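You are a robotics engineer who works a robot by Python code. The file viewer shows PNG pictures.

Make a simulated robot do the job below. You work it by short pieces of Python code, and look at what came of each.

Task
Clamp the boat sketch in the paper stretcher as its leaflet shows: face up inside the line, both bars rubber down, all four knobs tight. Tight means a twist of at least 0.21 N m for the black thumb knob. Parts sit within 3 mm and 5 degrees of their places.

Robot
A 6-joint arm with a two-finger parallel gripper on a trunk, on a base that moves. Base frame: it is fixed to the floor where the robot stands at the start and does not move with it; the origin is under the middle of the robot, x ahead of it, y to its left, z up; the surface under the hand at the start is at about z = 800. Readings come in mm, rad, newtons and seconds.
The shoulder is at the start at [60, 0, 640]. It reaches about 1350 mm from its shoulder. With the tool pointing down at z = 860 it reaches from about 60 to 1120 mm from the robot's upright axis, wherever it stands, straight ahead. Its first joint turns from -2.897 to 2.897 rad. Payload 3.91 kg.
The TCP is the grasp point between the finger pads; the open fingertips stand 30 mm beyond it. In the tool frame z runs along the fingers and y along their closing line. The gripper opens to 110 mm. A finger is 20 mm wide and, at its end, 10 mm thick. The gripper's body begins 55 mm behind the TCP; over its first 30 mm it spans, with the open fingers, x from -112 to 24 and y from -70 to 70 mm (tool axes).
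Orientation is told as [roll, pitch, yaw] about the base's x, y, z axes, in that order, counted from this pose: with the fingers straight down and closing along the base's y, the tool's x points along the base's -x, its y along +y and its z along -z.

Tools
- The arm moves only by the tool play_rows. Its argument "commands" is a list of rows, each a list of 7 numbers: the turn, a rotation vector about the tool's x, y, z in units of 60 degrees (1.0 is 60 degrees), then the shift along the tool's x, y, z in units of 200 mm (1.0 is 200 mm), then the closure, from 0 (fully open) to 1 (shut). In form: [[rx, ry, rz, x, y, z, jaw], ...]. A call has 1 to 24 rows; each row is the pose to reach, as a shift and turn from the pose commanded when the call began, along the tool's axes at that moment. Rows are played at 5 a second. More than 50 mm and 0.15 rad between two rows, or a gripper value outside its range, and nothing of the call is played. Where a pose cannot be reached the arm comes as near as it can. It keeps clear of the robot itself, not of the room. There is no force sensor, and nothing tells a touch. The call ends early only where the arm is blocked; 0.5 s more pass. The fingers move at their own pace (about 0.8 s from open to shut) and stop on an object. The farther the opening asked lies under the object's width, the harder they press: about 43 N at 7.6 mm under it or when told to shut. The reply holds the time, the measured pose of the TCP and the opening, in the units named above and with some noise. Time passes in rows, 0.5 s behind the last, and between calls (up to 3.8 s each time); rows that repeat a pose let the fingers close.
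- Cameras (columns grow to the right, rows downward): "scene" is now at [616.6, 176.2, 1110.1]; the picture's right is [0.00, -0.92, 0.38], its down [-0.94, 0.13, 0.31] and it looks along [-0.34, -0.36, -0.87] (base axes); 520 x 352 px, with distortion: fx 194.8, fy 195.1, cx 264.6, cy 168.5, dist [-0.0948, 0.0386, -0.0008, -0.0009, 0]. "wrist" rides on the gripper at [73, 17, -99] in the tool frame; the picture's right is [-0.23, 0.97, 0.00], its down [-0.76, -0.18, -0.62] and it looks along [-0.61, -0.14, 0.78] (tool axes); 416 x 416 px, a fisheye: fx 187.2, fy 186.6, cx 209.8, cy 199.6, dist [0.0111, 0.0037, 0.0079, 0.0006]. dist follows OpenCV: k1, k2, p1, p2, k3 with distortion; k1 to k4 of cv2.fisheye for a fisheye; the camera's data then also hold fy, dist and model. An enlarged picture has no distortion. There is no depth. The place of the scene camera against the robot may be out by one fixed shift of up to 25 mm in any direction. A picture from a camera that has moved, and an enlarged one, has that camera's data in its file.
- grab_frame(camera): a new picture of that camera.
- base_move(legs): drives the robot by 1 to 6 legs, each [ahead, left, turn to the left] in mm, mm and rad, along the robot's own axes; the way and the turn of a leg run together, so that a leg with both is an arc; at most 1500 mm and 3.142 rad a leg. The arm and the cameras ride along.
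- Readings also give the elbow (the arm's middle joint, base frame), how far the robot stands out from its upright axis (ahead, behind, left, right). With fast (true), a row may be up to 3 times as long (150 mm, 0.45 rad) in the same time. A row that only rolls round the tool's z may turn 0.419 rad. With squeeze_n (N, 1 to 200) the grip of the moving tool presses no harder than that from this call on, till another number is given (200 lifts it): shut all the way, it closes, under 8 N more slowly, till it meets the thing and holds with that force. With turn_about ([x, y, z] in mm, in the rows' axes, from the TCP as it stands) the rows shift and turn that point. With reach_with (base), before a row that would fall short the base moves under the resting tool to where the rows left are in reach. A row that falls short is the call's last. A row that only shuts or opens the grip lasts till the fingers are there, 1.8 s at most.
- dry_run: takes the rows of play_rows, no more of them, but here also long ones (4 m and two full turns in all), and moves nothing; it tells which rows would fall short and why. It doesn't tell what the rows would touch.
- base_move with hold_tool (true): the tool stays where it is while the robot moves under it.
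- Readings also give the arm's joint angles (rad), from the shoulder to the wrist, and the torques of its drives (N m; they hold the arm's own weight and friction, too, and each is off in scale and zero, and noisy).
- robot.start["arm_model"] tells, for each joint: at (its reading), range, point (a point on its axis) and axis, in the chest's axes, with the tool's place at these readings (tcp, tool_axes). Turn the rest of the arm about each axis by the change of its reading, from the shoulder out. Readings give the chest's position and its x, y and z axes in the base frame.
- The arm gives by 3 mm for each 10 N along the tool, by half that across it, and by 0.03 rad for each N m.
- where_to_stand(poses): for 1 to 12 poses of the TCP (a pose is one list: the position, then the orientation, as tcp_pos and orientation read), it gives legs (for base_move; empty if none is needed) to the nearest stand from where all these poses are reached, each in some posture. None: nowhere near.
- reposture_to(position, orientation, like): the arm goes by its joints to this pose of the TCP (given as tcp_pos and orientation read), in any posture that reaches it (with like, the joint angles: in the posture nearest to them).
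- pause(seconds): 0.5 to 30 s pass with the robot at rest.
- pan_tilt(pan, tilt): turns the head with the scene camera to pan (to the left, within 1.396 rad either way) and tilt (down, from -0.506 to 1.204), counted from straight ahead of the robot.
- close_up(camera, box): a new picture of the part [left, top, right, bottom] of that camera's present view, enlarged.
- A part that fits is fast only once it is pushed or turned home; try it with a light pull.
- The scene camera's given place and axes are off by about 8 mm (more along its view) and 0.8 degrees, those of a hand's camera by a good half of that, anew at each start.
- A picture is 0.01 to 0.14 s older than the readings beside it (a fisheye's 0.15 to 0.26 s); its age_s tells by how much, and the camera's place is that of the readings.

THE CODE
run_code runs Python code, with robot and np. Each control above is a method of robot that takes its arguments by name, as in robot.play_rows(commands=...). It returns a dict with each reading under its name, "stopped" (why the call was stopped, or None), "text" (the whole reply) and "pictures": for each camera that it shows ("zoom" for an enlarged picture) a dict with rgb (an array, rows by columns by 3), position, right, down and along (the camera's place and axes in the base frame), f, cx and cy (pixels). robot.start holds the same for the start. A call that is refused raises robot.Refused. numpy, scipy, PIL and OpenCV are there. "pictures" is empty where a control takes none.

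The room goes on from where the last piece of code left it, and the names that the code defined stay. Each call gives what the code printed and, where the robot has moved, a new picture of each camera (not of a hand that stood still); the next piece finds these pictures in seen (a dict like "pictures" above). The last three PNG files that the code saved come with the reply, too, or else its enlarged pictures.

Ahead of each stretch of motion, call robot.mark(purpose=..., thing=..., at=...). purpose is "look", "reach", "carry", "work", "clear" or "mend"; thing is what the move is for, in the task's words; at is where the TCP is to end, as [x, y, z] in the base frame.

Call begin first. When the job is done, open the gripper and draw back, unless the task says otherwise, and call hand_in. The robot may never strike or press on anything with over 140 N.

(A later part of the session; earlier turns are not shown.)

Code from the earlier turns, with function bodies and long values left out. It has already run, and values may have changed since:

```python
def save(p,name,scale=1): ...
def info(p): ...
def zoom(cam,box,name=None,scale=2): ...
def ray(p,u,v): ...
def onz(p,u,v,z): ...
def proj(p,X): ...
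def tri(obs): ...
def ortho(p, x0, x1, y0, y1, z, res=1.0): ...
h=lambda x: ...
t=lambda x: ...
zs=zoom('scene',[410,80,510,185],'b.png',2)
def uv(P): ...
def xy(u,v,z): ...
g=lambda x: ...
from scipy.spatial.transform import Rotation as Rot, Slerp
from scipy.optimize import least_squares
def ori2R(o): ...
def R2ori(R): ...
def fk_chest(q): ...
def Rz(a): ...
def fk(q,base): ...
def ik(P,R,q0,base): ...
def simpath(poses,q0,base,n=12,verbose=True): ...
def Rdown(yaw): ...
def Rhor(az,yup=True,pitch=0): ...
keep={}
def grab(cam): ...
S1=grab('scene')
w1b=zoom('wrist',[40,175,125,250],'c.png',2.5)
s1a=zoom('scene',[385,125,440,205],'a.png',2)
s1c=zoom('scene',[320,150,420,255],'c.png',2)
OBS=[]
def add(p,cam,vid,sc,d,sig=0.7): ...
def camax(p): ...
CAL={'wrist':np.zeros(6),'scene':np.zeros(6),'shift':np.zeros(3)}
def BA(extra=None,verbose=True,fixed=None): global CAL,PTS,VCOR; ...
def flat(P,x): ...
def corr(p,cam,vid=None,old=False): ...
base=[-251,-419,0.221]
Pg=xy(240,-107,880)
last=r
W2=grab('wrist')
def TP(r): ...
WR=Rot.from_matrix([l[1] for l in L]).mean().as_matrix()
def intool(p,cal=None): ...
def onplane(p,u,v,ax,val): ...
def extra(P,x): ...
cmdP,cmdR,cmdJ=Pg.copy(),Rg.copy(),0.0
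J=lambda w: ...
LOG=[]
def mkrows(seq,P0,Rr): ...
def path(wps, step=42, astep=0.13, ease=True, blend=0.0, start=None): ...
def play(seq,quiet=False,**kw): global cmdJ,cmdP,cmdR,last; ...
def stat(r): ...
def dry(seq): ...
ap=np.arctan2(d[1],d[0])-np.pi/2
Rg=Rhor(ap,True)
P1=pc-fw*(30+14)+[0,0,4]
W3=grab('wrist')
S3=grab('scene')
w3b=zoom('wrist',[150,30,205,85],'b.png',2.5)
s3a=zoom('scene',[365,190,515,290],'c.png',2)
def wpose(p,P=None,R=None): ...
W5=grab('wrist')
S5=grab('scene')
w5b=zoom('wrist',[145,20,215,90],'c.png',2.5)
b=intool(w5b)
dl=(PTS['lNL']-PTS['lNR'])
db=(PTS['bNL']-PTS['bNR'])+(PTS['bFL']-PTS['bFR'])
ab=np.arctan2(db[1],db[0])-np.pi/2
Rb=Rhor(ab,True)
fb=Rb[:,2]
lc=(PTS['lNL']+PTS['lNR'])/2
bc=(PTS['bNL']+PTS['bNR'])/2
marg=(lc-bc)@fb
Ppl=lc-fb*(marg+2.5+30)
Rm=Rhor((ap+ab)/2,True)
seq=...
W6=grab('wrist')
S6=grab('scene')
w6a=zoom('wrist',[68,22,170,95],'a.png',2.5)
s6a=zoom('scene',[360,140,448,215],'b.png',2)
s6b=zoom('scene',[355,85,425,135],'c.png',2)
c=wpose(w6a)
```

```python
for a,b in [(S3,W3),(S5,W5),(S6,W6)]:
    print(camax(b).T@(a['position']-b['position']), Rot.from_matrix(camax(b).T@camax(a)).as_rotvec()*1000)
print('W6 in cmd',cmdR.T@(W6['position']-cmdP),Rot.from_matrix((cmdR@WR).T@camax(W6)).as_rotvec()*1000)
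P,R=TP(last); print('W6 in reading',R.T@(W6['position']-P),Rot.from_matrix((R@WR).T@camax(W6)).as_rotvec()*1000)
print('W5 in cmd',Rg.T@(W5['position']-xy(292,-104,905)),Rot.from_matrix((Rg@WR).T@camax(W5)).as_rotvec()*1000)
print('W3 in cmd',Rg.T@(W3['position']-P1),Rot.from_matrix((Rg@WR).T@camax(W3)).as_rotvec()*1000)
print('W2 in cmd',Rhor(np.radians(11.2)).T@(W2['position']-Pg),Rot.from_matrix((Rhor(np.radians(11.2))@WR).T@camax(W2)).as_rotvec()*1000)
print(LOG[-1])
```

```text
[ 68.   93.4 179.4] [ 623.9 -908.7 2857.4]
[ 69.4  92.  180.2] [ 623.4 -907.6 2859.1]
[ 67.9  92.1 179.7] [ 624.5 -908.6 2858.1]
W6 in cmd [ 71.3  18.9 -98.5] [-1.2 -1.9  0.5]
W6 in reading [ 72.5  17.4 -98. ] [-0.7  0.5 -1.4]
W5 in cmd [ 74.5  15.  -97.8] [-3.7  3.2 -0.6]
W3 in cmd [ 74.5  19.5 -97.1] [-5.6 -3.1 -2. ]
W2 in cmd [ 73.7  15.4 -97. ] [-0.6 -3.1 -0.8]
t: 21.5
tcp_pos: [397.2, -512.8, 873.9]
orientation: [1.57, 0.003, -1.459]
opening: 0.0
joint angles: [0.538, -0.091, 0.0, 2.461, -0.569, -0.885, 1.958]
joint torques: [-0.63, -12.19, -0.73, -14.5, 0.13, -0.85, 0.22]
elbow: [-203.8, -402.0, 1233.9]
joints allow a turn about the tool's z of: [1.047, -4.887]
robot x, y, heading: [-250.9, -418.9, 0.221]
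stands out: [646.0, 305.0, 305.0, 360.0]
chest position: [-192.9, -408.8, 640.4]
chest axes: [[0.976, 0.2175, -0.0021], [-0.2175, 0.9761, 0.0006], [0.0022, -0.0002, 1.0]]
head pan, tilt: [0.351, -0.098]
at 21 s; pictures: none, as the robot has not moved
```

```python
import inspect
add(w6a,'wrist','W6',2.5,{'bNL':(598,324),'bNLb':(486,383),'lNL':(784,608),'lFL':(987,672),'bFL':(965,583),'tNL':(868,507)},0.5)
add(w3b,'wrist','W3',2.5,{'pNL':(382,284),'pFL':(694,593)},0.5)
add(s3a,'scene','S3',2,{'pFR':(68,95),'pNR':(853,384)},0.7)
add(s6a,'scene','S6',2,{'bFR':(592,331),'lFR':(663,578),'tFR':(453,488),'k4':(278,240)},0.7)
add(s6b,'scene','S6',2,{'k3':(334,269)},0.7)
add(s1a,'scene','S1',2,{'k3':(544,179),'tFR':(436,543)},0.7)
add(s1c,'scene','S1',2,{'tNL':(357,527),'tNR':(799,591),'tFL':(337,117)},1.0)
add(w1b,'wrist','W1',2.5,{'tNL':(779,399),'tNR':(199,457)},0.8)
add(zs,'scene','S0',2,{'tFL':(391,272),'tFR':(716,194),'tNR':(618,493),'tNL':(308,608)},1.0)
VS=[1.0,1.0,1.0,.002,.002,.002]
def BA(extra=None,verbose=True,show=None):
    global CAL,PTS,VCOR
    names=sorted({o[3] for o in OBS}); cnt={n:len({o[2] for o in OBS if o[3]==n}) for n in names}
    names=[n for n in names if cnt[n]>1]; use=[o for o in OBS if o[3] in names]; vids=sorted({o[2] for o in use})
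    X0=np.array([tri([(o[0],o[4],o[5]) for o in use if o[3]==n])[0] for n in names])
    A=np.array([camax(o[0]) for o in use]); C=np.array([o[0]['position'] for o in use],float)
    D=np.array([camax(o[0]).T@ray(o[0],o[4],o[5])[1] for o in use])
    sg=np.array([o[6]/o[0]['f']*(D[i,2]**1.5 if o[0].get('model')!='fisheye' else 1) for i,o in enumerate(use)])
    ni=np.array([names.index(o[3]) for o in use]); vi=np.array([vids.index(o[2]) for o in use]); isw=np.array([o[1]=='wrist' for o in use]); old=np.array([o[2] in('S0','W0') for o in use])
    nv=len(vids)
    def f(x):
        cw,cs,sh,bo=x[:6],x[6:12],x[12:15],x[15:18]; vc=x[18:18+6*nv].reshape(-1,6); X=x[18+6*nv:].reshape(-1,3)
        c=np.where(isw[:,None],cw,cs)
        pos=C+np.einsum('nij,nj->ni',A,c[:,:3])+vc[vi,:3]
        pos=pos+np.where(isw[:,None],0,np.where(old[:,None],sh,Rz(0.22)@sh))
        Rw=Rot.from_rotvec(vc[vi,3:]).as_matrix()@A@Rot.from_rotvec(c[:,3:]).as_matrix()
        Xp=X[ni].copy(); Xp[old]=Xp[old]@Rz(bo[2]).T+[bo[0],bo[1],0]
        d=np.einsum('nji,nj->ni',Rw,Xp-pos); d/=np.linalg.norm(d,axis=1)[:,None]
        res=[(np.cross(d,D)/sg[:,None]).ravel(),cw/[4,4,4,.006,.006,.006],cs/[6,6,9,.01,.01,.01],sh/13,bo/[2,2,.003],(vc/VS).ravel()]
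        if extra: res.append(extra(dict(zip(names,X)),x))
        return np.concatenate(res)
    x0=np.r_[CAL['wrist'],CAL['scene'],CAL['shift'],np.zeros(3+6*nv),X0.ravel()]
    xs=np.r_[np.tile([1,1,1,.003,.003,.003],2),1,1,1,1,1,.003,np.tile([1,1,1,.003,.003,.003],nv),np.ones(X0.size)]
    s=least_squares(f,x0,x_scale=xs,loss='soft_l1',f_scale=2); x=s.x
    sd=np.sqrt(np.diag(np.linalg.pinv(s.jac.T@s.jac)))
    CAL={'wrist':x[:6],'scene':x[6:12],'shift':x[12:15],'bo':x[15:18]}; PTS=dict(zip(names,x[18+6*nv:].reshape(-1,3))); VCOR=dict(zip(vids,x[18:18+6*nv].reshape(-1,6)))
    e=np.linalg.norm(s.fun[:3*len(use)].reshape(-1,3),axis=1)
    if verbose:
        print('cost',round(s.cost,1),'n',len(use),'worst',[(use[i][2],use[i][3],float(round(e[i],1))) for i in np.argsort(-e)[:5]])
        print('wrist',x[:3],x[3:6]*1000,'sd',sd[:3],sd[3:6]*1000); print('scene',x[6:9],x[9:12]*1000,'shift',x[12:15],'bo',x[15:17],round(x[17]*1000,1))
        for i,n in enumerate(names):
            if show is None or n[0] in show: print(n,uv(PTS[n]),sd[18+6*nv+3*i:21+6*nv+3*i])
def flat(P,x):
    r=[]
    for grp in (['pFL','pFR','pNR','pNL'],['bFL','bFR','bNR','bNL','lFL','lFR','lNR','lNL'],['k1','k2','k3','k4'],['bFLb','bNLb','bNRb'],['tFL','tFR','tNL','tNR']):
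        z=[P[n][2] for n in grp if n in P]
        if len(z)>1: r+=list((np.array(z)-np.mean(z))/0.25)
    return np.array(r)
BA(extra)
def toolpose(p,vid):
    c=corr(p,'wrist',vid); q=intool(p); R=camax(c)@camax(q).T; return c['position']-R@q['position'],R
Pt,Rt=toolpose(w6a,'W6'); print('true-cmd',uv(Pt-cmdP),Rot.from_matrix(Rt@cmdR.T).as_rotvec()*1000)
for n in ('bNL','bNR','lNL','lNR','lFL','lFR','tNL','tNR'): print(n,Rt.T@(PTS[n]-Pt))
print({k:np.round(v[:3],1).tolist() for k,v in VCOR.items()})
print('k4',uv(onz(corr(s6a,'scene','S6'),h(278),h(240),PTS['k3'][2])))
```

```text
cost 28.4 n 77 worst [('W0', 'bFL', 1.5), ('S0', 'bNL', 1.5), ('W0', 'pFR', 1.4), ('W0', 'k2', 1.3), ('S1', 'pNR', 1.2)]
wrist [5.7 2.6 3.7] [-5.6 -1.4 -0.4] sd [0.4 0.4 0.8] [2.1 1.7 1.7]
scene [-0.4 -2.3 -6.3] [5.9 0.7 1.4] shift [-1.9  9.1 -6.3] bo [1.3 0.7] -0.1
b1L [430.2 210.3 812.5] [1.9 1.3 2.4]
bFL [ 526.6 -459.5  825.1] [1.3 0.9 0.9]
bFR [ 509.2 -717.7  825.2] [1.5 1.3 0.9]
bNL [ 349.  -447.9  825.1] [1.1 0.8 0.9]
bNLb [ 348.8 -448.2  804.3] [1.1 0.8 0.9]
bNR [ 331.9 -704.8  825.3] [1.3 1.5 0.9]
k1 [513.  244.5 818. ] [1.6 1.3 1.1]
k2 [366.5 165.6 818. ] [1.7 1.2 1.1]
k3 [ 666.2 -881.8  818. ] [2.5 2.1 1. ]
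lFL [ 510.6 -486.6  825.3] [1.3 1.  0.9]
lFR [ 497.7 -689.4  825.2] [1.4 1.2 0.9]
lNL [ 361.  -476.7  825.5] [1.1 0.8 0.9]
lNR [ 347.6 -678.6  825.2] [1.3 1.4 0.9]
pFL [482.2  -0.7 824.3] [1.2 0.8 0.9]
pFR [ 485.8 -199.9  824.3] [1.1 0.7 0.8]
pNL [335.2  -3.  824.3] [1.1 0.8 0.8]
pNR [ 338.6 -201.8  824.3] [1.  0.7 0.8]
tFL [ 502.1 -476.7  846. ] [1.3 1.2 0.9]
tFR [ 487.3 -698.4  846.2] [1.4 1.2 0.9]
tNL [ 371.1 -467.   846. ] [1.1 0.8 0.8]
tNR [ 356.1 -689.7  846. ] [1.3 1.5 0.9]
true-cmd [ 0.2 -2.1  1.7] [ 1.6  1.9 -0.6]
bNL [131.5 -49.5  40.3]
bNR [-126.   -48.8   40.7]
lNL [103.6 -48.9  54.3]
lNR [-98.8 -48.8  54.6]
lFL [103.9 -48.9 204.2]
lFR [-99.4 -48.6 205.1]
tNL [114.  -28.4  63.6]
tNR [-109.2  -28.1   63.9]
{'S0': [-0.9, -0.3, -0.1], 'S1': [0.6, 0.4, 0.1], 'S2': [0.1, 0.0, 1.0], 'S3': [0.3, -0.4, 0.0], 'S6': [-0.2, 0.4, -1.0], 'W0': [0.6, 0.1, 0.5], 'W1': [0.9, -0.1, 0.8], 'W2': [-0.6, -0.3, 0.9], 'W3': [-0.7, 0.0, -2.0], 'W6': [0.0, 0.0, -0.7]}
k4 [ 692.7 -761.4  818. ]
at 21 s; pictures: none, as the robot has not moved
```

```python
P3=cmdP+Rb@np.array([2.3,-47.6,8.0])
robot.mark(purpose='carry',thing='boat sketch',at=P3.tolist())
seq=[(cmdP+(P3-cmdP)*np.array([a,a,b]),Rb,1.0) for a,b in [(0.4,0.22),(0.85,0.58),(1,0.83),(1,0.95),(1,1)]]
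r=play(seq)
w7a=zoom('wrist',[120,20,230,130],'a.png',2.5); s7a=zoom('scene',[360,170,520,280],'b.png',2); w7b=zoom('wrist',[165,130,235,200],'c.png',2.5)
```

```text
t 22.8 tcp [ 308.3 -572.9  825.8] err [ 0.5 -0.3  0.7] rot err mrad [ 0.9  0.9 -0.4] open 0.0 q [0.522, -0.003, 0.0, 2.491, -0.504, -0.983, 1.871] tq [0.47, -13.62, -1.25, -13.68, -0.1, -0.91, 0.14]
at 23 s; pictures: scene, wrist, a.png, b.png, c.png
```

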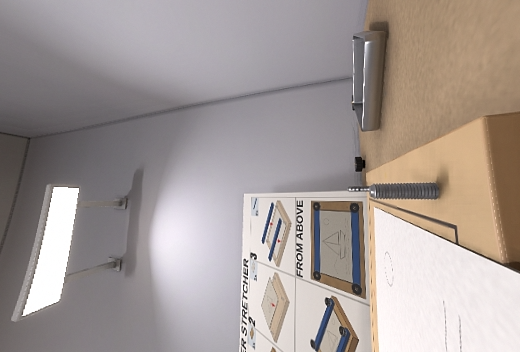

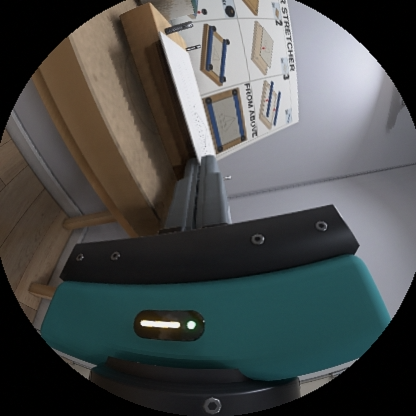

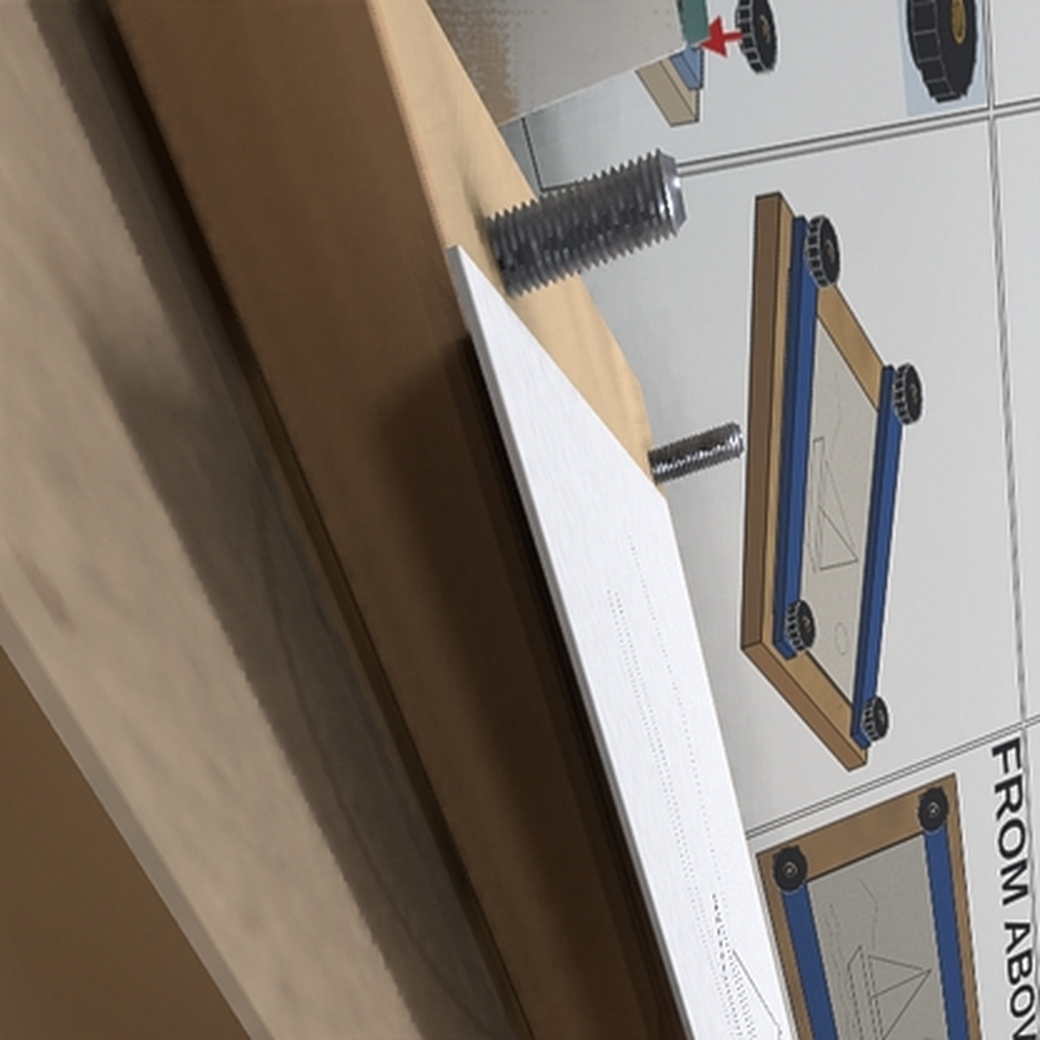

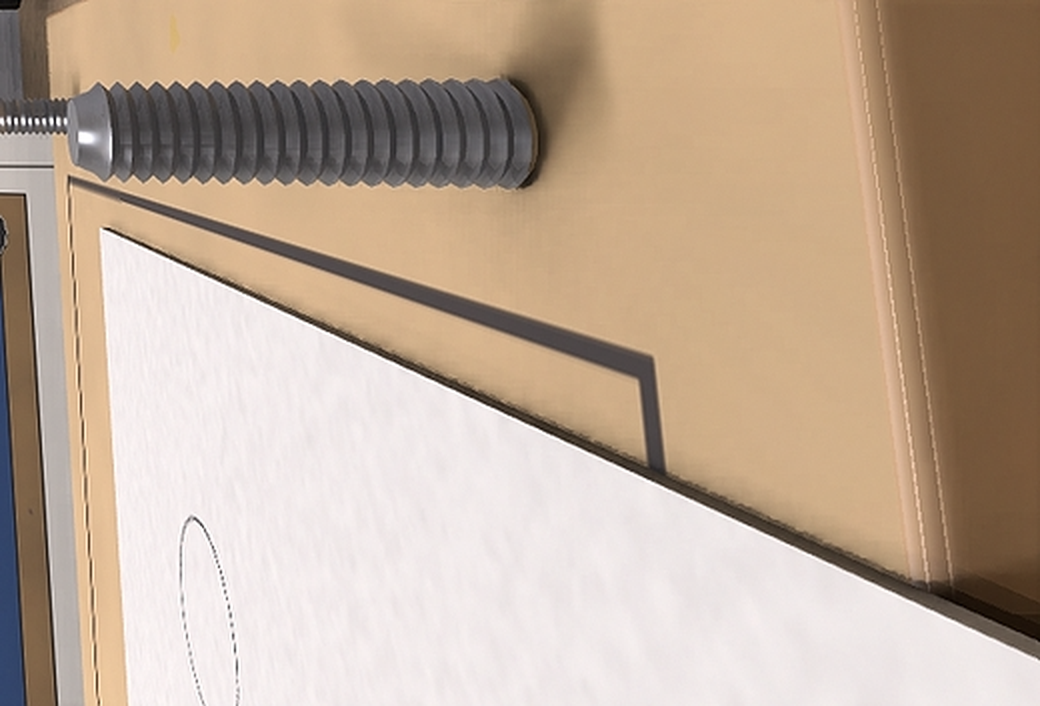

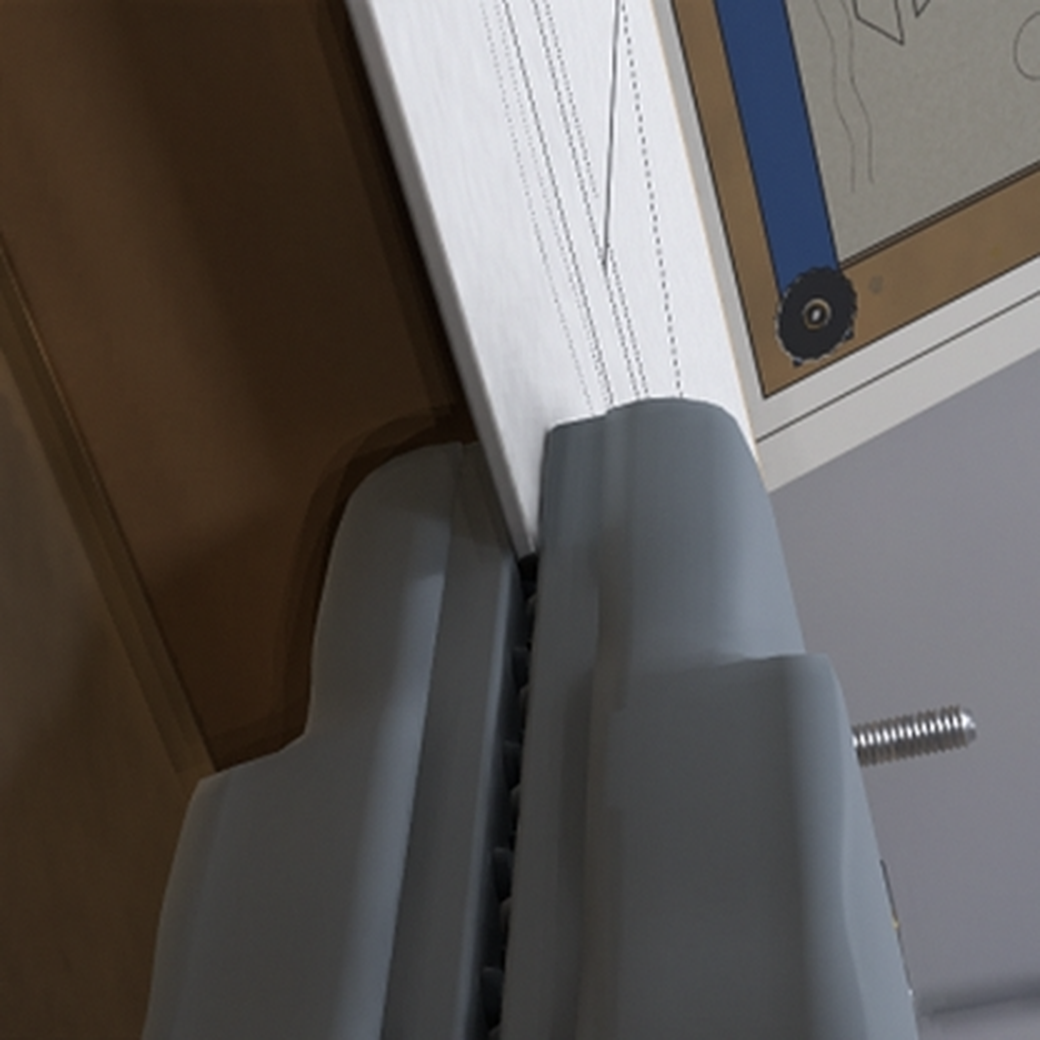

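```python
add(w7a,'wrist','W7',2.5,{'tNL':(684,195),'tFL':(743,440),'hNL':(462,245),'hFL':(667,498),'bFL':(638,393)},0.5)
add(w7b,'wrist','W7',2.5,{'tNR':(977,723)},0.5)
add(s7a,'scene','S7',2,{'tNR':(74,132),'lNR':(646,368),'lFR':(69,179)},1.0)
BA(extra,show='tl')
Pt,Rt=toolpose(w7a,'W7'); print('true-cmd',uv(Pt-cmdP),Rot.from_matrix(Rt@cmdR.T).as_rotvec()*1000)
for n in ('bNL','lNL','lNR','lFL','lFR','tNL','tNR'): print(n,Rt.T@(PTS[n]-Pt))
c=corr(s7a,'scene','S7'); zb=PTS['lNR'][2]
for nm,(a,b),dz in [('lNR',(646,368),0),('lFR',(69,179),0),('edge',(655,474),1.3),('edge',(1039,657),1.3),('FR',(101,228),1.3),('edge bottom',(655,464),0.2)]: print(nm,Rt.T@(onz(c,h(a),h(b),zb+dz)-Pt))
```

```text
cost 386.1 n 84 worst [('W7', 'bFL', 27.0), ('S1', 'tFL', 9.9), ('S0', 'tFL', 7.3), ('W7', 'tFL', 4.4), ('W6', 'bFL', 2.2)]
wrist [5.5 2.7 3.6] [-5.3 -0.6  0.9] sd [0.4 0.5 0.8] [2.1 1.7 1.6]
scene [-0.4 -0.  -7.4] [ 8.8 -0.7  2. ] shift [ 0.6  8.5 -7.1] bo [ 0.6 -0.1] -0.2
lFL [ 512.2 -486.4  824.7] [1.3 1.  0.8]
lFR [ 499.4 -687.5  824.7] [1.3 1.2 0.8]
lNL [ 362.7 -476.   824.8] [1.1 0.8 0.8]
lNR [ 349.5 -676.2  824.7] [1.2 1.2 0.8]
tFL [ 503.9 -485.2  845.9] [1.3 1.  0.8]
tFR [ 488.8 -696.5  845.8] [1.3 1.2 0.8]
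tNL [ 372.6 -466.1  845.6] [1.1 0.8 0.7]
tNR [ 358.4 -687.2  845.6] [1.3 1.2 0.8]
true-cmd [-90.5 -15.7   1.8] [11.8 -4.9  0. ]
bNL [149.8  -4.9 123.3]
lNL [121.8  -4.2 137.4]
lNR [-78.8  -2.1 137.8]
lFL [121.5  -5.3 287.3]
lFR [-80.   -3.  288.2]
tNL [132.6  16.3 146.8]
tNR [-89.   18.9 147.5]
lNR [-78.8  -2.1 137.8]
lFR [-79.8  -3.  289.4]
edge [-74.7  -0.8 135.2]
edge [-74.4  -0.7 117.7]
FR [-74.6  -1.6 256.7]
edge bottom [-74.7  -1.9 137.5]
at 23 s; pictures: none, as the robot has not moved
```

```python
OBS[:]=[o for o in OBS if o[2] not in('W7','S7')]
BA(extra,verbose=False)
print(info(w7a),info(w7b),info(s7a)); print(cmdR.T@(w7a['position']-cmdP))
c=wpose(w7a)
for n in ('tNL','tFL','bFL','bNL','lFL'): print(n,proj(c,PTS[n])*2.5+.75)
print('tNR',proj(wpose(w7b),PTS['tNR'])*2.5+.75)
c=corr(s7a,'scene')
for n in ('tNR','lNR','lFR'): print(n,proj(c,PTS[n])*2+.5)
```

```text
{'position': [299.9, -448.0, 842.6], 'right': [0.0242, -0.2279, 0.9734], 'down': [-0.5338, -0.8262, -0.1803], 'along': [0.8454, -0.5152, -0.1416], 'f': 360.3, 'cx': 318.5, 'cy': 557.1, 'age_s': 0.26, 'rgb': (416, 416, 3)} {'position': [299.9, -448.0, 842.6], 'right': [0.0242, -0.2279, 0.9734], 'down': [-0.5338, -0.8262, -0.1803], 'along': [0.8454, -0.5152, -0.1416], 'f': 1039.8, 'cx': 266.7, 'cy': 413.7, 'age_s': 0.26, 'rgb': (416, 416, 3)} {'position': [404.5, -631.4, 867.6], 'right': [0.3422, 0.0393, -0.9388], 'down': [-0.0202, 0.9992, 0.0345], 'along': [0.9394, 0.0071, 0.3427], 'f': 587.1, 'cx': -290.4, 'cy': -5.0, 'age_s': 0.035, 'rgb': (353, 520, 3)}
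[ 71.7  17.5 -97.9]
tNL [709.4 169.6]
tFL [757.2 435.3]
bFL [651.9 370.4]
bNL [ 353.9 -228.1]
lFL [683.7 527.3]
tNR [1138.4 1502.2]
tNR [ 93.8 137. ]
lNR [671.3 378.6]
lFR [ 76.1 180.9]
at 23 s; pictures: none, as the robot has not moved
```

```python
add(w7a,'wrist','W7',2.5,{'tNL':(684,195),'tFL':(743,440),'bFL':(638,393)},0.5)
add(w7b,'wrist','W7',2.5,{'tFR':(977,723)},0.5)
add(s7a,'scene','S7',2,{'tNR':(74,132),'lNR':(646,368),'lFR':(69,179)},1.0)
BA(extra,show='tl')
Pt,Rt=toolpose(w7a,'W7'); print('true-cmd',uv(Pt-cmdP),Rot.from_matrix(Rt@cmdR.T).as_rotvec()*1000)
for n in ('bNL','lNL','lNR','lFL','lFR','tNL','tNR'): print(n,Rt.T@(PTS[n]-Pt))
c=corr(s7a,'scene','S7'); zb=PTS['lNR'][2]
for nm,(a,b),dz in [('lNR',(646,368),0),('lFR',(69,179),0),('edge',(655,474),1.3),('edge',(1039,657),1.3),('FR',(101,228),1.3),('edge bottom',(655,464),0.2)]: print(nm,Rt.T@(onz(c,h(a),h(b),zb+dz)-Pt))
b=intool(w7a); print('NL',onplane(b,g(462),g(245),2,15),'FL',onplane(b,g(667),g(498),2,163))
```

```text
cost 37.6 n 84 worst [('S1', 'bFL', 1.8), ('W7', 'bFL', 1.6), ('W0', 'bFL', 1.6), ('S0', 'bNL', 1.4), ('W0', 'pFR', 1.3)]
wrist [5.6 2.6 3.5] [-5.8 -1.4  0.1] sd [0.4 0.4 0.8] [2.  1.4 1.4]
scene [-0.2 -2.4 -6.7] [6.  0.5 1.6] shift [-1.4  8.6 -6.8] bo [0.8 0.2] -0.3
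lFL [ 511.2 -487.9  824.6] [1.2 0.9 0.8]
lFR [ 498.4 -690.2  824.6] [1.2 1.  0.8]
lNL [ 361.5 -477.6  824.8] [1.  0.7 0.8]
lNR [ 348.  -679.5  824.5] [1.1 1.  0.8]
tFL [ 502.8 -476.5  845.7] [1.1 0.8 0.8]
tFR [ 487.9 -699.2  845.7] [1.2 1.  0.7]
tNL [ 371.5 -467.9  845.5] [1.  0.7 0.7]
tNR [ 356.6 -690.5  845.5] [1.1 1.  0.8]
true-cmd [ 0.6 -0.1  2. ] [ 3.6 -2.7  1.5]
bNL [126.4  -3.2  32.8]
lNL [98.4 -2.7 46.7]
lNR [-104.    -2.4   46.6]
lFL [ 97.9  -3.4 196.8]
lFR [-104.8   -2.8  197.4]
tNL [108.8  17.9  56.1]
tNR [-114.4   18.6   55.9]
lNR [-104.    -2.4   46.6]
lFR [-104.8   -2.8  198. ]
edge [-99.9  -1.1  44. ]
edge [-99.6  -1.   26.4]
FR [-99.6  -1.4 165.4]
edge bottom [-99.9  -2.2  46.3]
NL [99.6  0.7 15. ] FL [100.9   0.6 163. ]
at 23 s; pictures: none, as the robot has not moved
```

```python
P4=cmdP+Rb@np.array([-3.0,-1.5,0])
robot.mark(purpose='carry',thing='boat sketch',at=P4.tolist())
r=play([(P4,Rb,1.0),(P4,Rb,J(7))])
Pback=P4-fb*45+[0,0,45]
robot.mark(purpose='clear',thing='boat sketch',at=Pback.tolist())
r=play([(P4-fb*8,Rb,J(7)),(P4-fb*24,Rb,J(7)),(P4-fb*38+[0,0,14],Rb,J(9)),(P4-fb*44+[0,0,36],Rb,J(14)),(Pback,Rb,J(20))])
W8=grab('wrist'); S8=grab('scene'); save(W8,'a.png',2.5); save(S8,'b.png',2)
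```

```text
t 23.6 tcp [ 307.6 -577.   823.8] err [-0.  -1.4  0.2] rot err mrad [ 2.9  1.1 -0.4] open 8.0 q [0.529, 0.0, 0.0, 2.491, -0.513, -0.986, 1.873] tq [-0.37, -15.21, -1.39, -13.94, -0.02, -0.87, 0.19]
t 25.1 tcp [ 261.7 -572.1  869.8] err [-1.   0.4  1.2] rot err mrad [3.9 1.2 1.6] open 19.9 q [0.576, -0.141, 0.0, 2.519, -0.611, -0.908, 1.983] tq [-0.53, -10.34, -0.86, -14.7, 0.05, -0.89, 0.29]
at 25 s; pictures: scene, wrist, a.png, b.png
```

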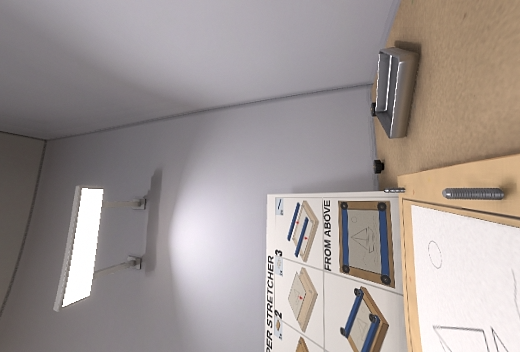

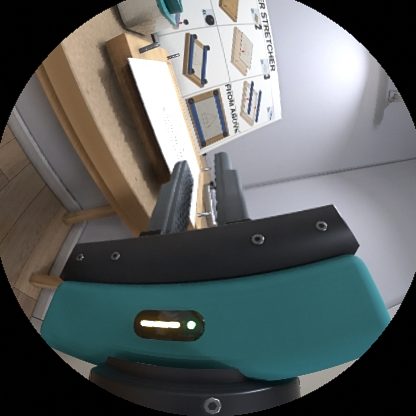

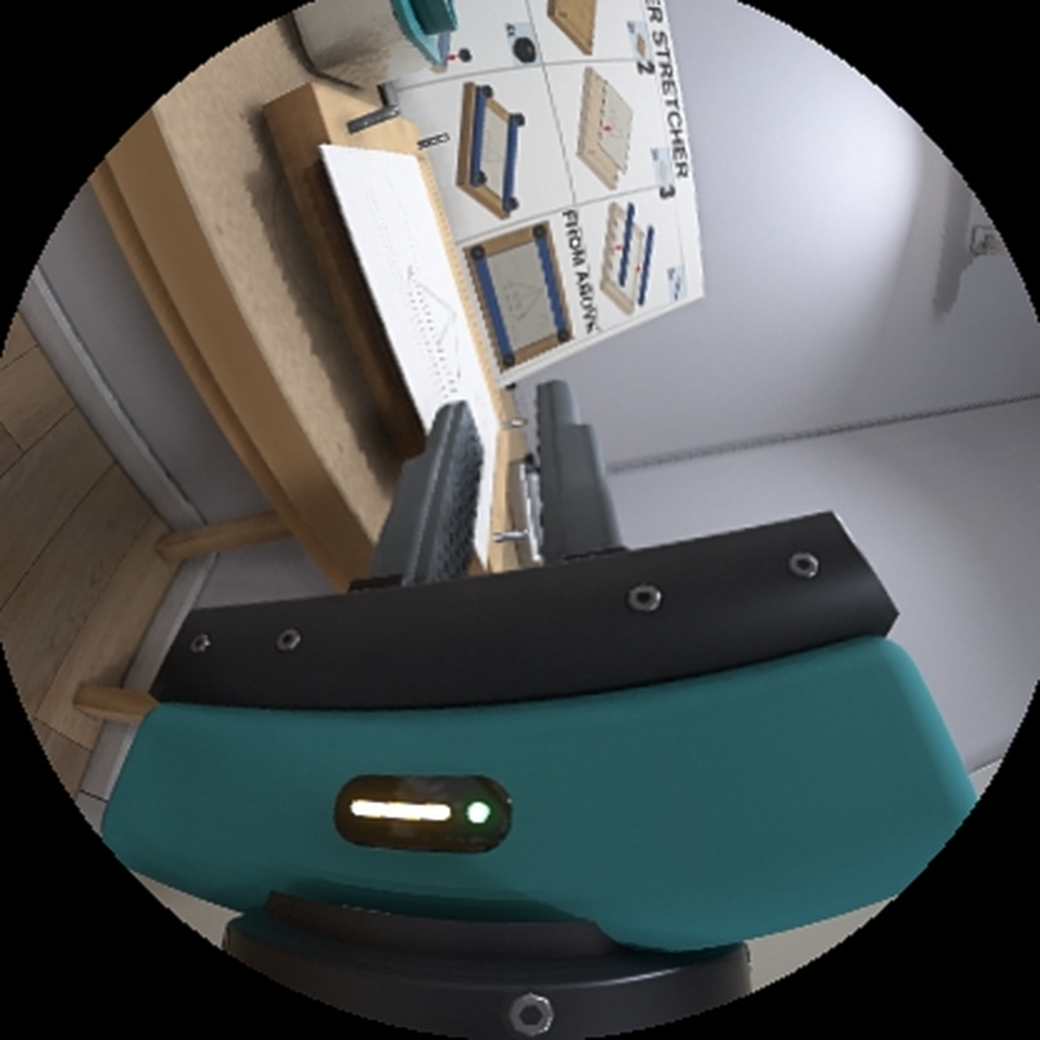

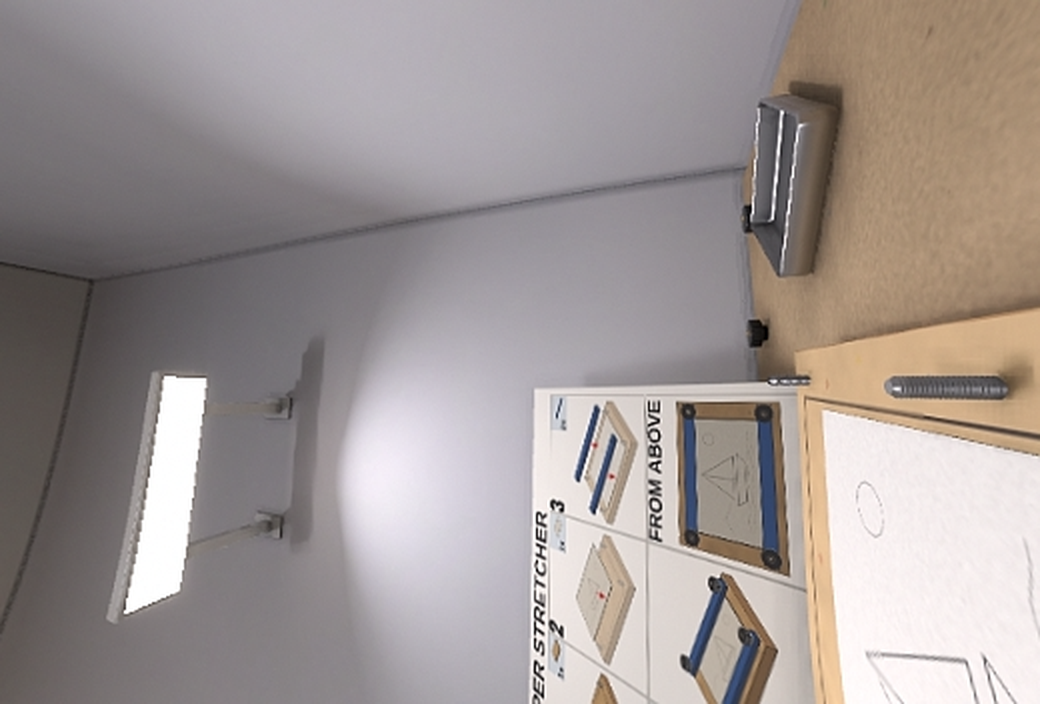

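```python
cS8=corr(S8,'scene'); cS1=corr(S1,'scene','S1'); cW8=wpose(W8); cS3=corr(S3,'scene','S3'); cS5=corr(S5,'scene')
TR=tri([(cS8,h(534),h(388)),(cS1,t(1499),t(195)),(cW8,g(703),g(296))]); print('leaflet2 top right',uv(TR[0]),TR[1])
BR=onz(corr(s1a,'scene','S1'),h(277),h(387),805); BL=onz(cS1,t(783),t(400),805); print('bottom right',uv(BR),'bottom left',uv(BL))
print('leaflet1 top right',[uv(x) if i==0 else x for i,x in enumerate(tri([(cS3,h(494),h(360)),(corr(W2,'wrist','W2'),t(827),t(382))]))],'BR',uv(onz(cS1,t(700),t(367),805)))
print('table back right corner',uv(onz(corr(S6,'scene','S6'),h(752),h(155),804.5)),'front right',uv(onz(cS1,t(1338),t(785),804.5)))
qn=np.array(last['joint angles'])
Rd=Rdown(ab); Pd=lc+fb*(-2); Pd[2]=925
qg,e=ik(Pd,Rd,[0.37,0.1,0,1.85,0,1.2,-0.3],base); print(np.round(qg,3).tolist(),e)
for s in np.linspace(0,1,11):
    p,R,_=fk(qn+(qg-qn)*s,base); print(round(s,2),uv(p),'tip',uv(p+30*R[:,2]),'head',uv(p+R@[-122,42,-14]),'body',uv(p+R@[-112,-70,-55]),uv(p+R@[24,-70,-55]),'cam',uv(p+R@[100,17,-90]))
```

```text
leaflet2 top right [ 699.7 -703.2 1066.7] [1.9, 1.9, 1.9]
bottom right [ 550.3 -702.1  805. ] bottom left [ 554.8 -292.8  805. ]
leaflet1 top right [array([ 711.2, -233.7, 1065.4]), [2.0, 2.0]] BR [ 562.8 -234.   805. ]
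table back right corner [ 712.1 -968.7  804.5] front right [ 289.2 -938.2  804.5]
[0.373, 0.109, 0.0, 1.72, -0.002, 1.315, -0.264] 2.852940634154048e-13
0.0 [ 263.3 -569.7  871. ] tip [ 293.3 -571.7  871.1] head [ 241.2 -690.8  912.3] body [ 201.4 -677.5  800.2] [ 210.3 -541.8  800.9] cam [ 180.  -464.1  888.1]
0.1 [ 292.4 -601.7  866.9] tip [ 321.7 -606.8  862.9] head [ 268.2 -709.9  934.3] body [ 211.3 -713.3  829.1] [ 230.7 -581.6  801.4] cam [ 221.6 -486.3  875. ]
0.2 [ 315.2 -628.3  863.3] tip [ 343.  -636.1  855.2] head [ 299.6 -721.9  951.9] body [ 224.1 -738.5  860.5] [ 243.3 -614.9  807.2] cam [ 251.8 -508.4  863.4]
0.3 [ 332.4 -648.1  860.6] tip [ 358.  -657.9  848.5] head [ 334.4 -727.6  963.2] body [ 242.2 -754.7  891.9] [ 250.8 -640.6  818.4] cam [ 270.6 -527.5  855.7]
0.4 [ 344.7 -660.3  859.3] tip [ 367.5 -671.2  843.2] head [ 370.7 -727.3  967.4] body [ 266.6 -763.4  920.6] [ 255.8 -658.5  834.7] cam [ 279.2 -541.7  854.1]
0.5 [ 352.8 -664.3  860. ] tip [ 372.4 -675.3  840.2] head [ 405.9 -720.1  964.5] body [ 297.  -765.5  944.3] [ 260.9 -669.3  855.2] cam [ 279.6 -550.1  860.3]
0.6 [ 357.6 -660.   863.7] tip [ 373.6 -670.3  840.5] head [ 437.  -704.5  956.2] body [ 331.6 -761.1  961.6] [ 267.8 -673.9  879. ] cam [ 274.6 -553.5  875.6]
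0.7 [ 359.5 -648.   871.2] tip [ 371.7 -656.6  845.1] head [ 461.4 -679.1  945.3] body [ 368.1 -749.2  972. ] [ 277.5 -673.5  904.5] cam [ 266.9 -553.4  900.2]
0.8 [ 359.1 -629.3  883.4] tip [ 367.3 -635.5  855.2] head [ 477.  -643.2  935.8] body [ 403.5 -728.3  976.7] [ 290.3 -668.7  930.5] cam [ 259.4 -552.   933.1]
0.9 [ 356.5 -605.4  901.1] tip [ 360.6 -608.6  871.6] head [ 482.3 -597.4  932.2] body [ 434.7 -697.2  978.1] [ 305.9 -659.6  955.9] cam [ 254.3 -551.8  972.3]
1.0 [ 351.9 -577.9  925. ] tip [ 351.9 -577.9  895. ] head [ 476.5 -544.2  939. ] body [ 458.9 -655.3  980. ] [ 323.2 -646.1  980. ] cam [ 253.3 -554.2 1015. ]
at 25 s; pictures: none, as the robot has not moved
```

```python
Pup=cmdP+[0,0,55]-fb*4
qu,_=ik(Pup,Rb,qn,base); Pd[2]=935; qg,e=ik(Pd,Rd,qg,base)
print([np.round(uv(p+30*R[:,2])).tolist() for p,R,_ in [fk(qu+(qg-qu)*s,base) for s in np.linspace(0,1,9)]])
robot.mark(purpose='reach',thing='boat sketch',at=(lc+[0,0,30]).tolist())
r=play([(cmdP+[0,0,28]-fb*2,Rb,J(50)),(Pup,Rb,J(76))])
r=robot.reposture_to(position=Pd.tolist(),orientation=R2ori(Rd).tolist(),like=qg.tolist()); last=r
cmdP,cmdR=Pd.copy(),Rd.copy(); print(r['stopped']); stat(r)
W9=grab('wrist'); S9=grab('scene'); save(W9,'a.png',2.5); save(S9,'b.png',2)
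```

```text
[[289.0, -574.0, 924.0], [320.0, -620.0, 915.0], [342.0, -655.0, 905.0], [356.0, -676.0, 893.0], [363.0, -683.0, 883.0], [365.0, -674.0, 877.0], [363.0, -651.0, 877.0], [359.0, -618.0, 886.0], [352.0, -578.0, 905.0]]
t 26.0 tcp [ 259.4 -572.6  923.9] err [ 0.7 -0.3  0.3] rot err mrad [3.7 3.2 2.6] open 76.6 q [0.583, -0.225, 0.0, 2.463, -0.698, -0.799, 2.103] tq [-0.85, -8.53, -1.53, -16.94, 0.05, -0.83, 0.14]
None
t 30.0 tcp [ 352.1 -576.9  935.4] err [0.2 1.  0.4] rot err mrad [-0.5  4.   1.8] open 76.6 q [0.37, 0.101, 0.0, 1.703, 0.0, 1.337, -0.264] tq [-0.33, -22.97, -1.67, -18.38, -0.07, 0.04, 0.19]
at 30 s; pictures: scene, wrist, a.png, b.png
```

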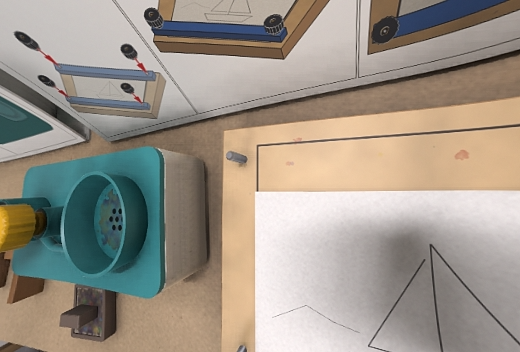

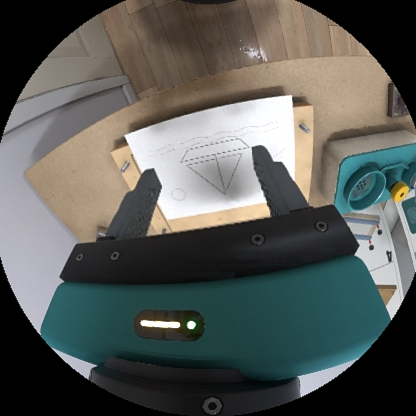

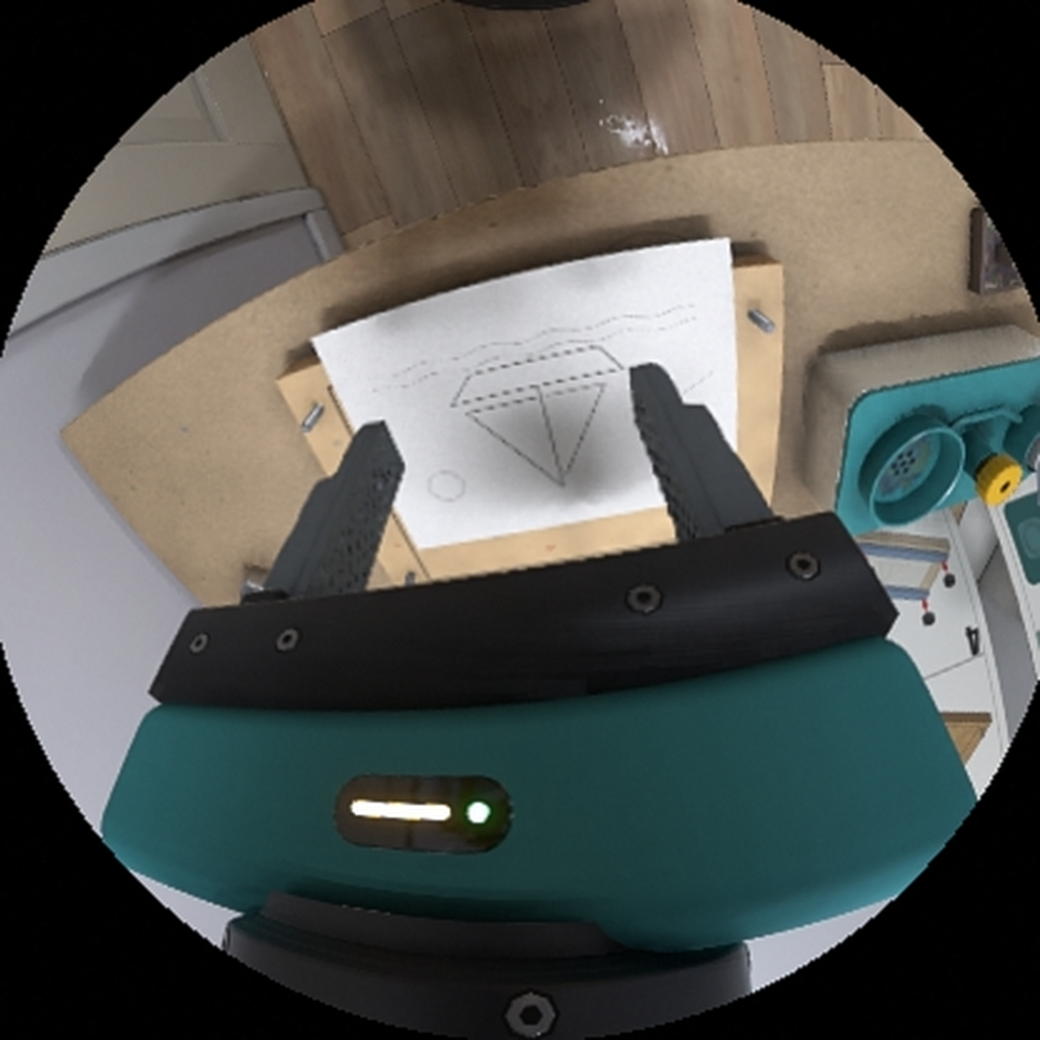

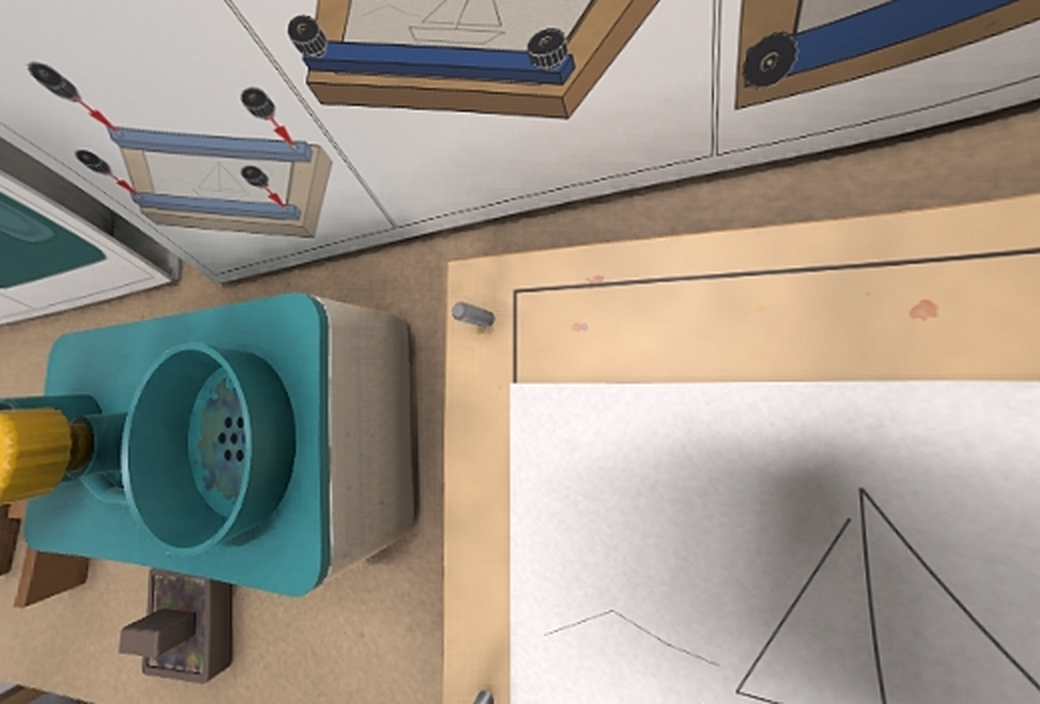

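```python
w9a=zoom('wrist',[105,125,175,195],'a.png',2.5); w9b=zoom('wrist',[270,85,325,145],'b.png',2.5); s9a=zoom('scene',[215,120,345,208],'c.png',2)
w9c=zoom('wrist',[145,195,195,240])
```

```text
at 30 s; pictures: a.png, b.png, c.png
```

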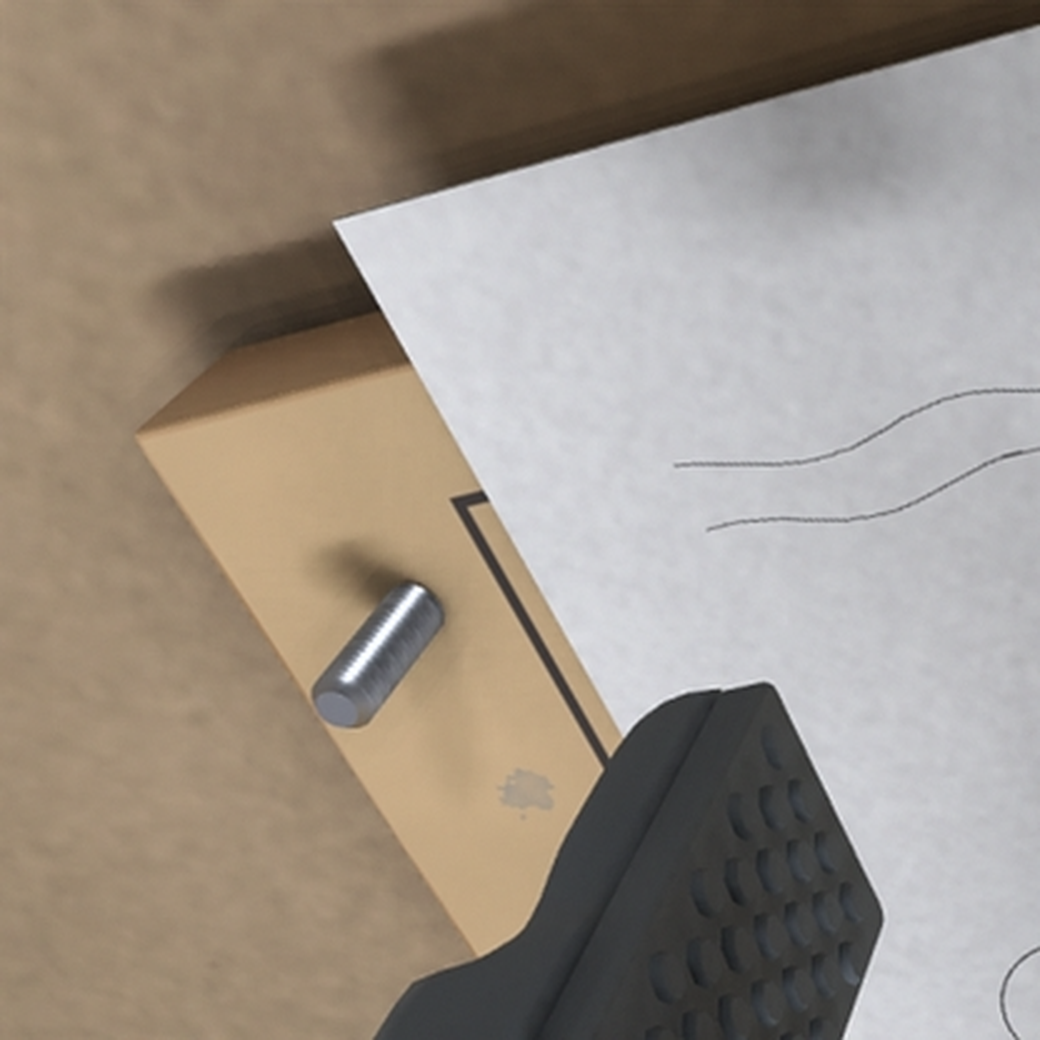

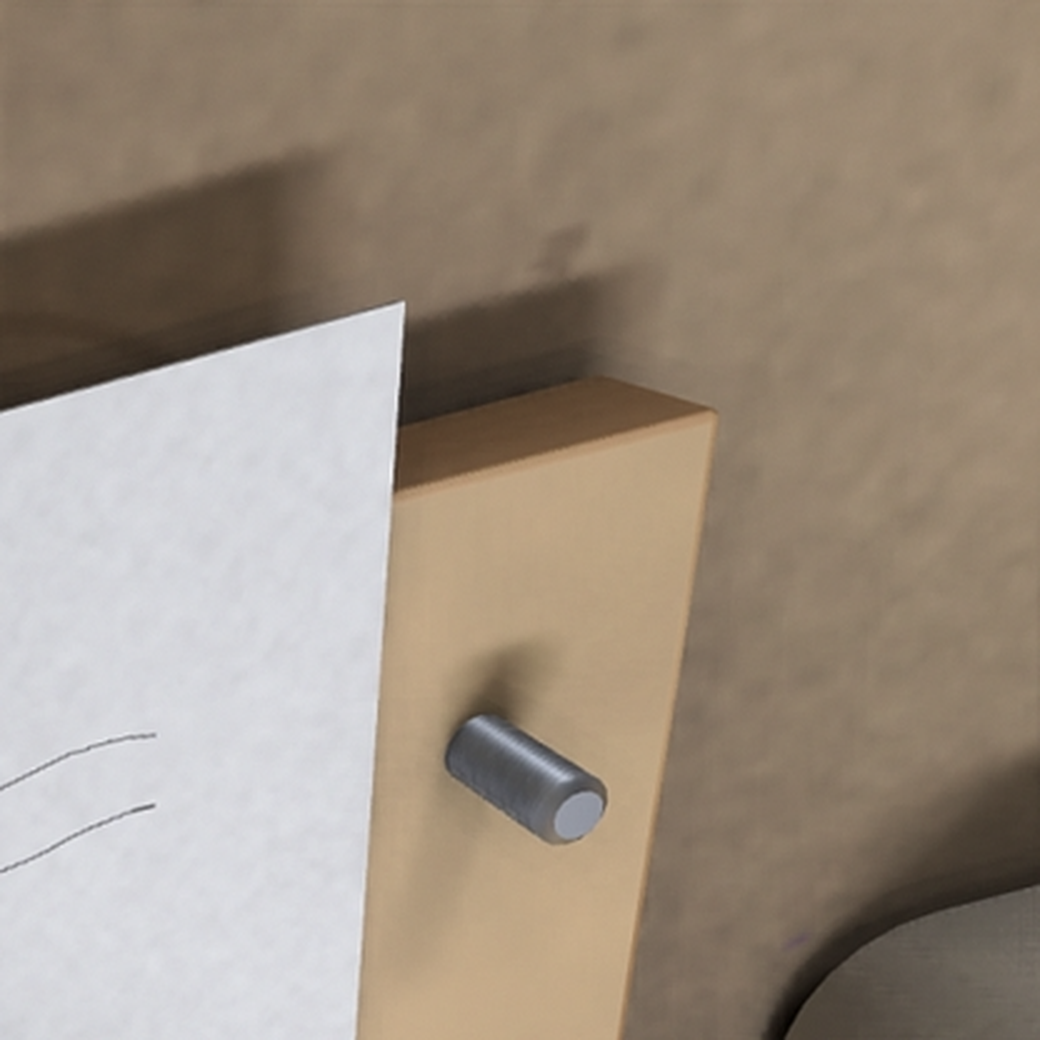

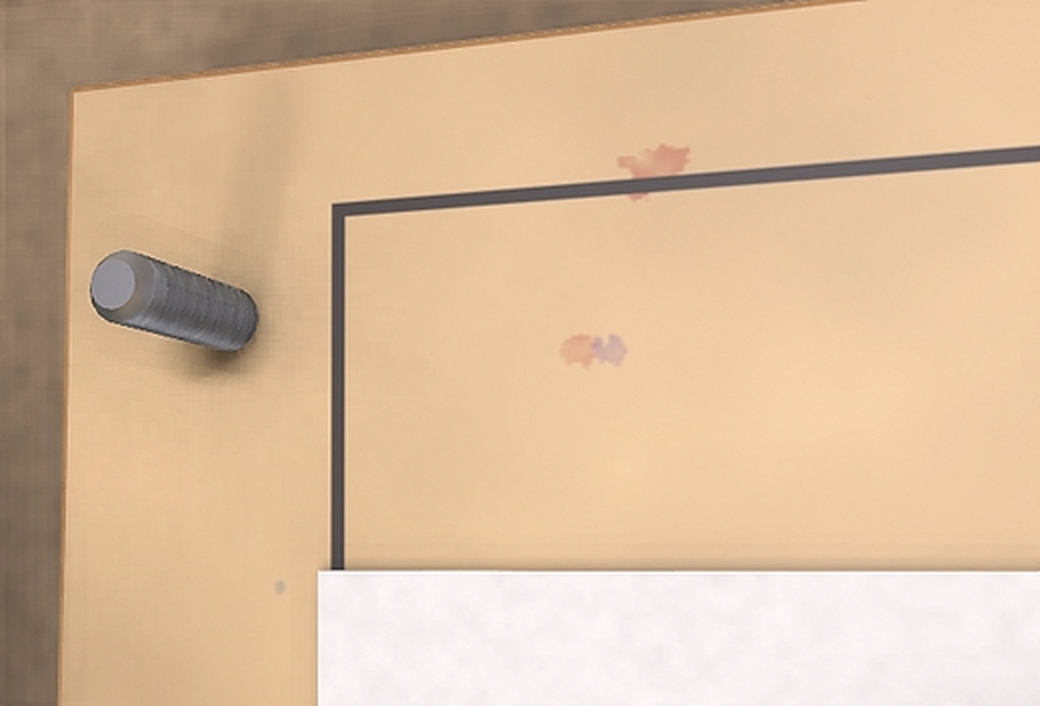

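```python
save(w9c,'a.png',2.5)
```

```text
at 30 s; pictures: a.png
```

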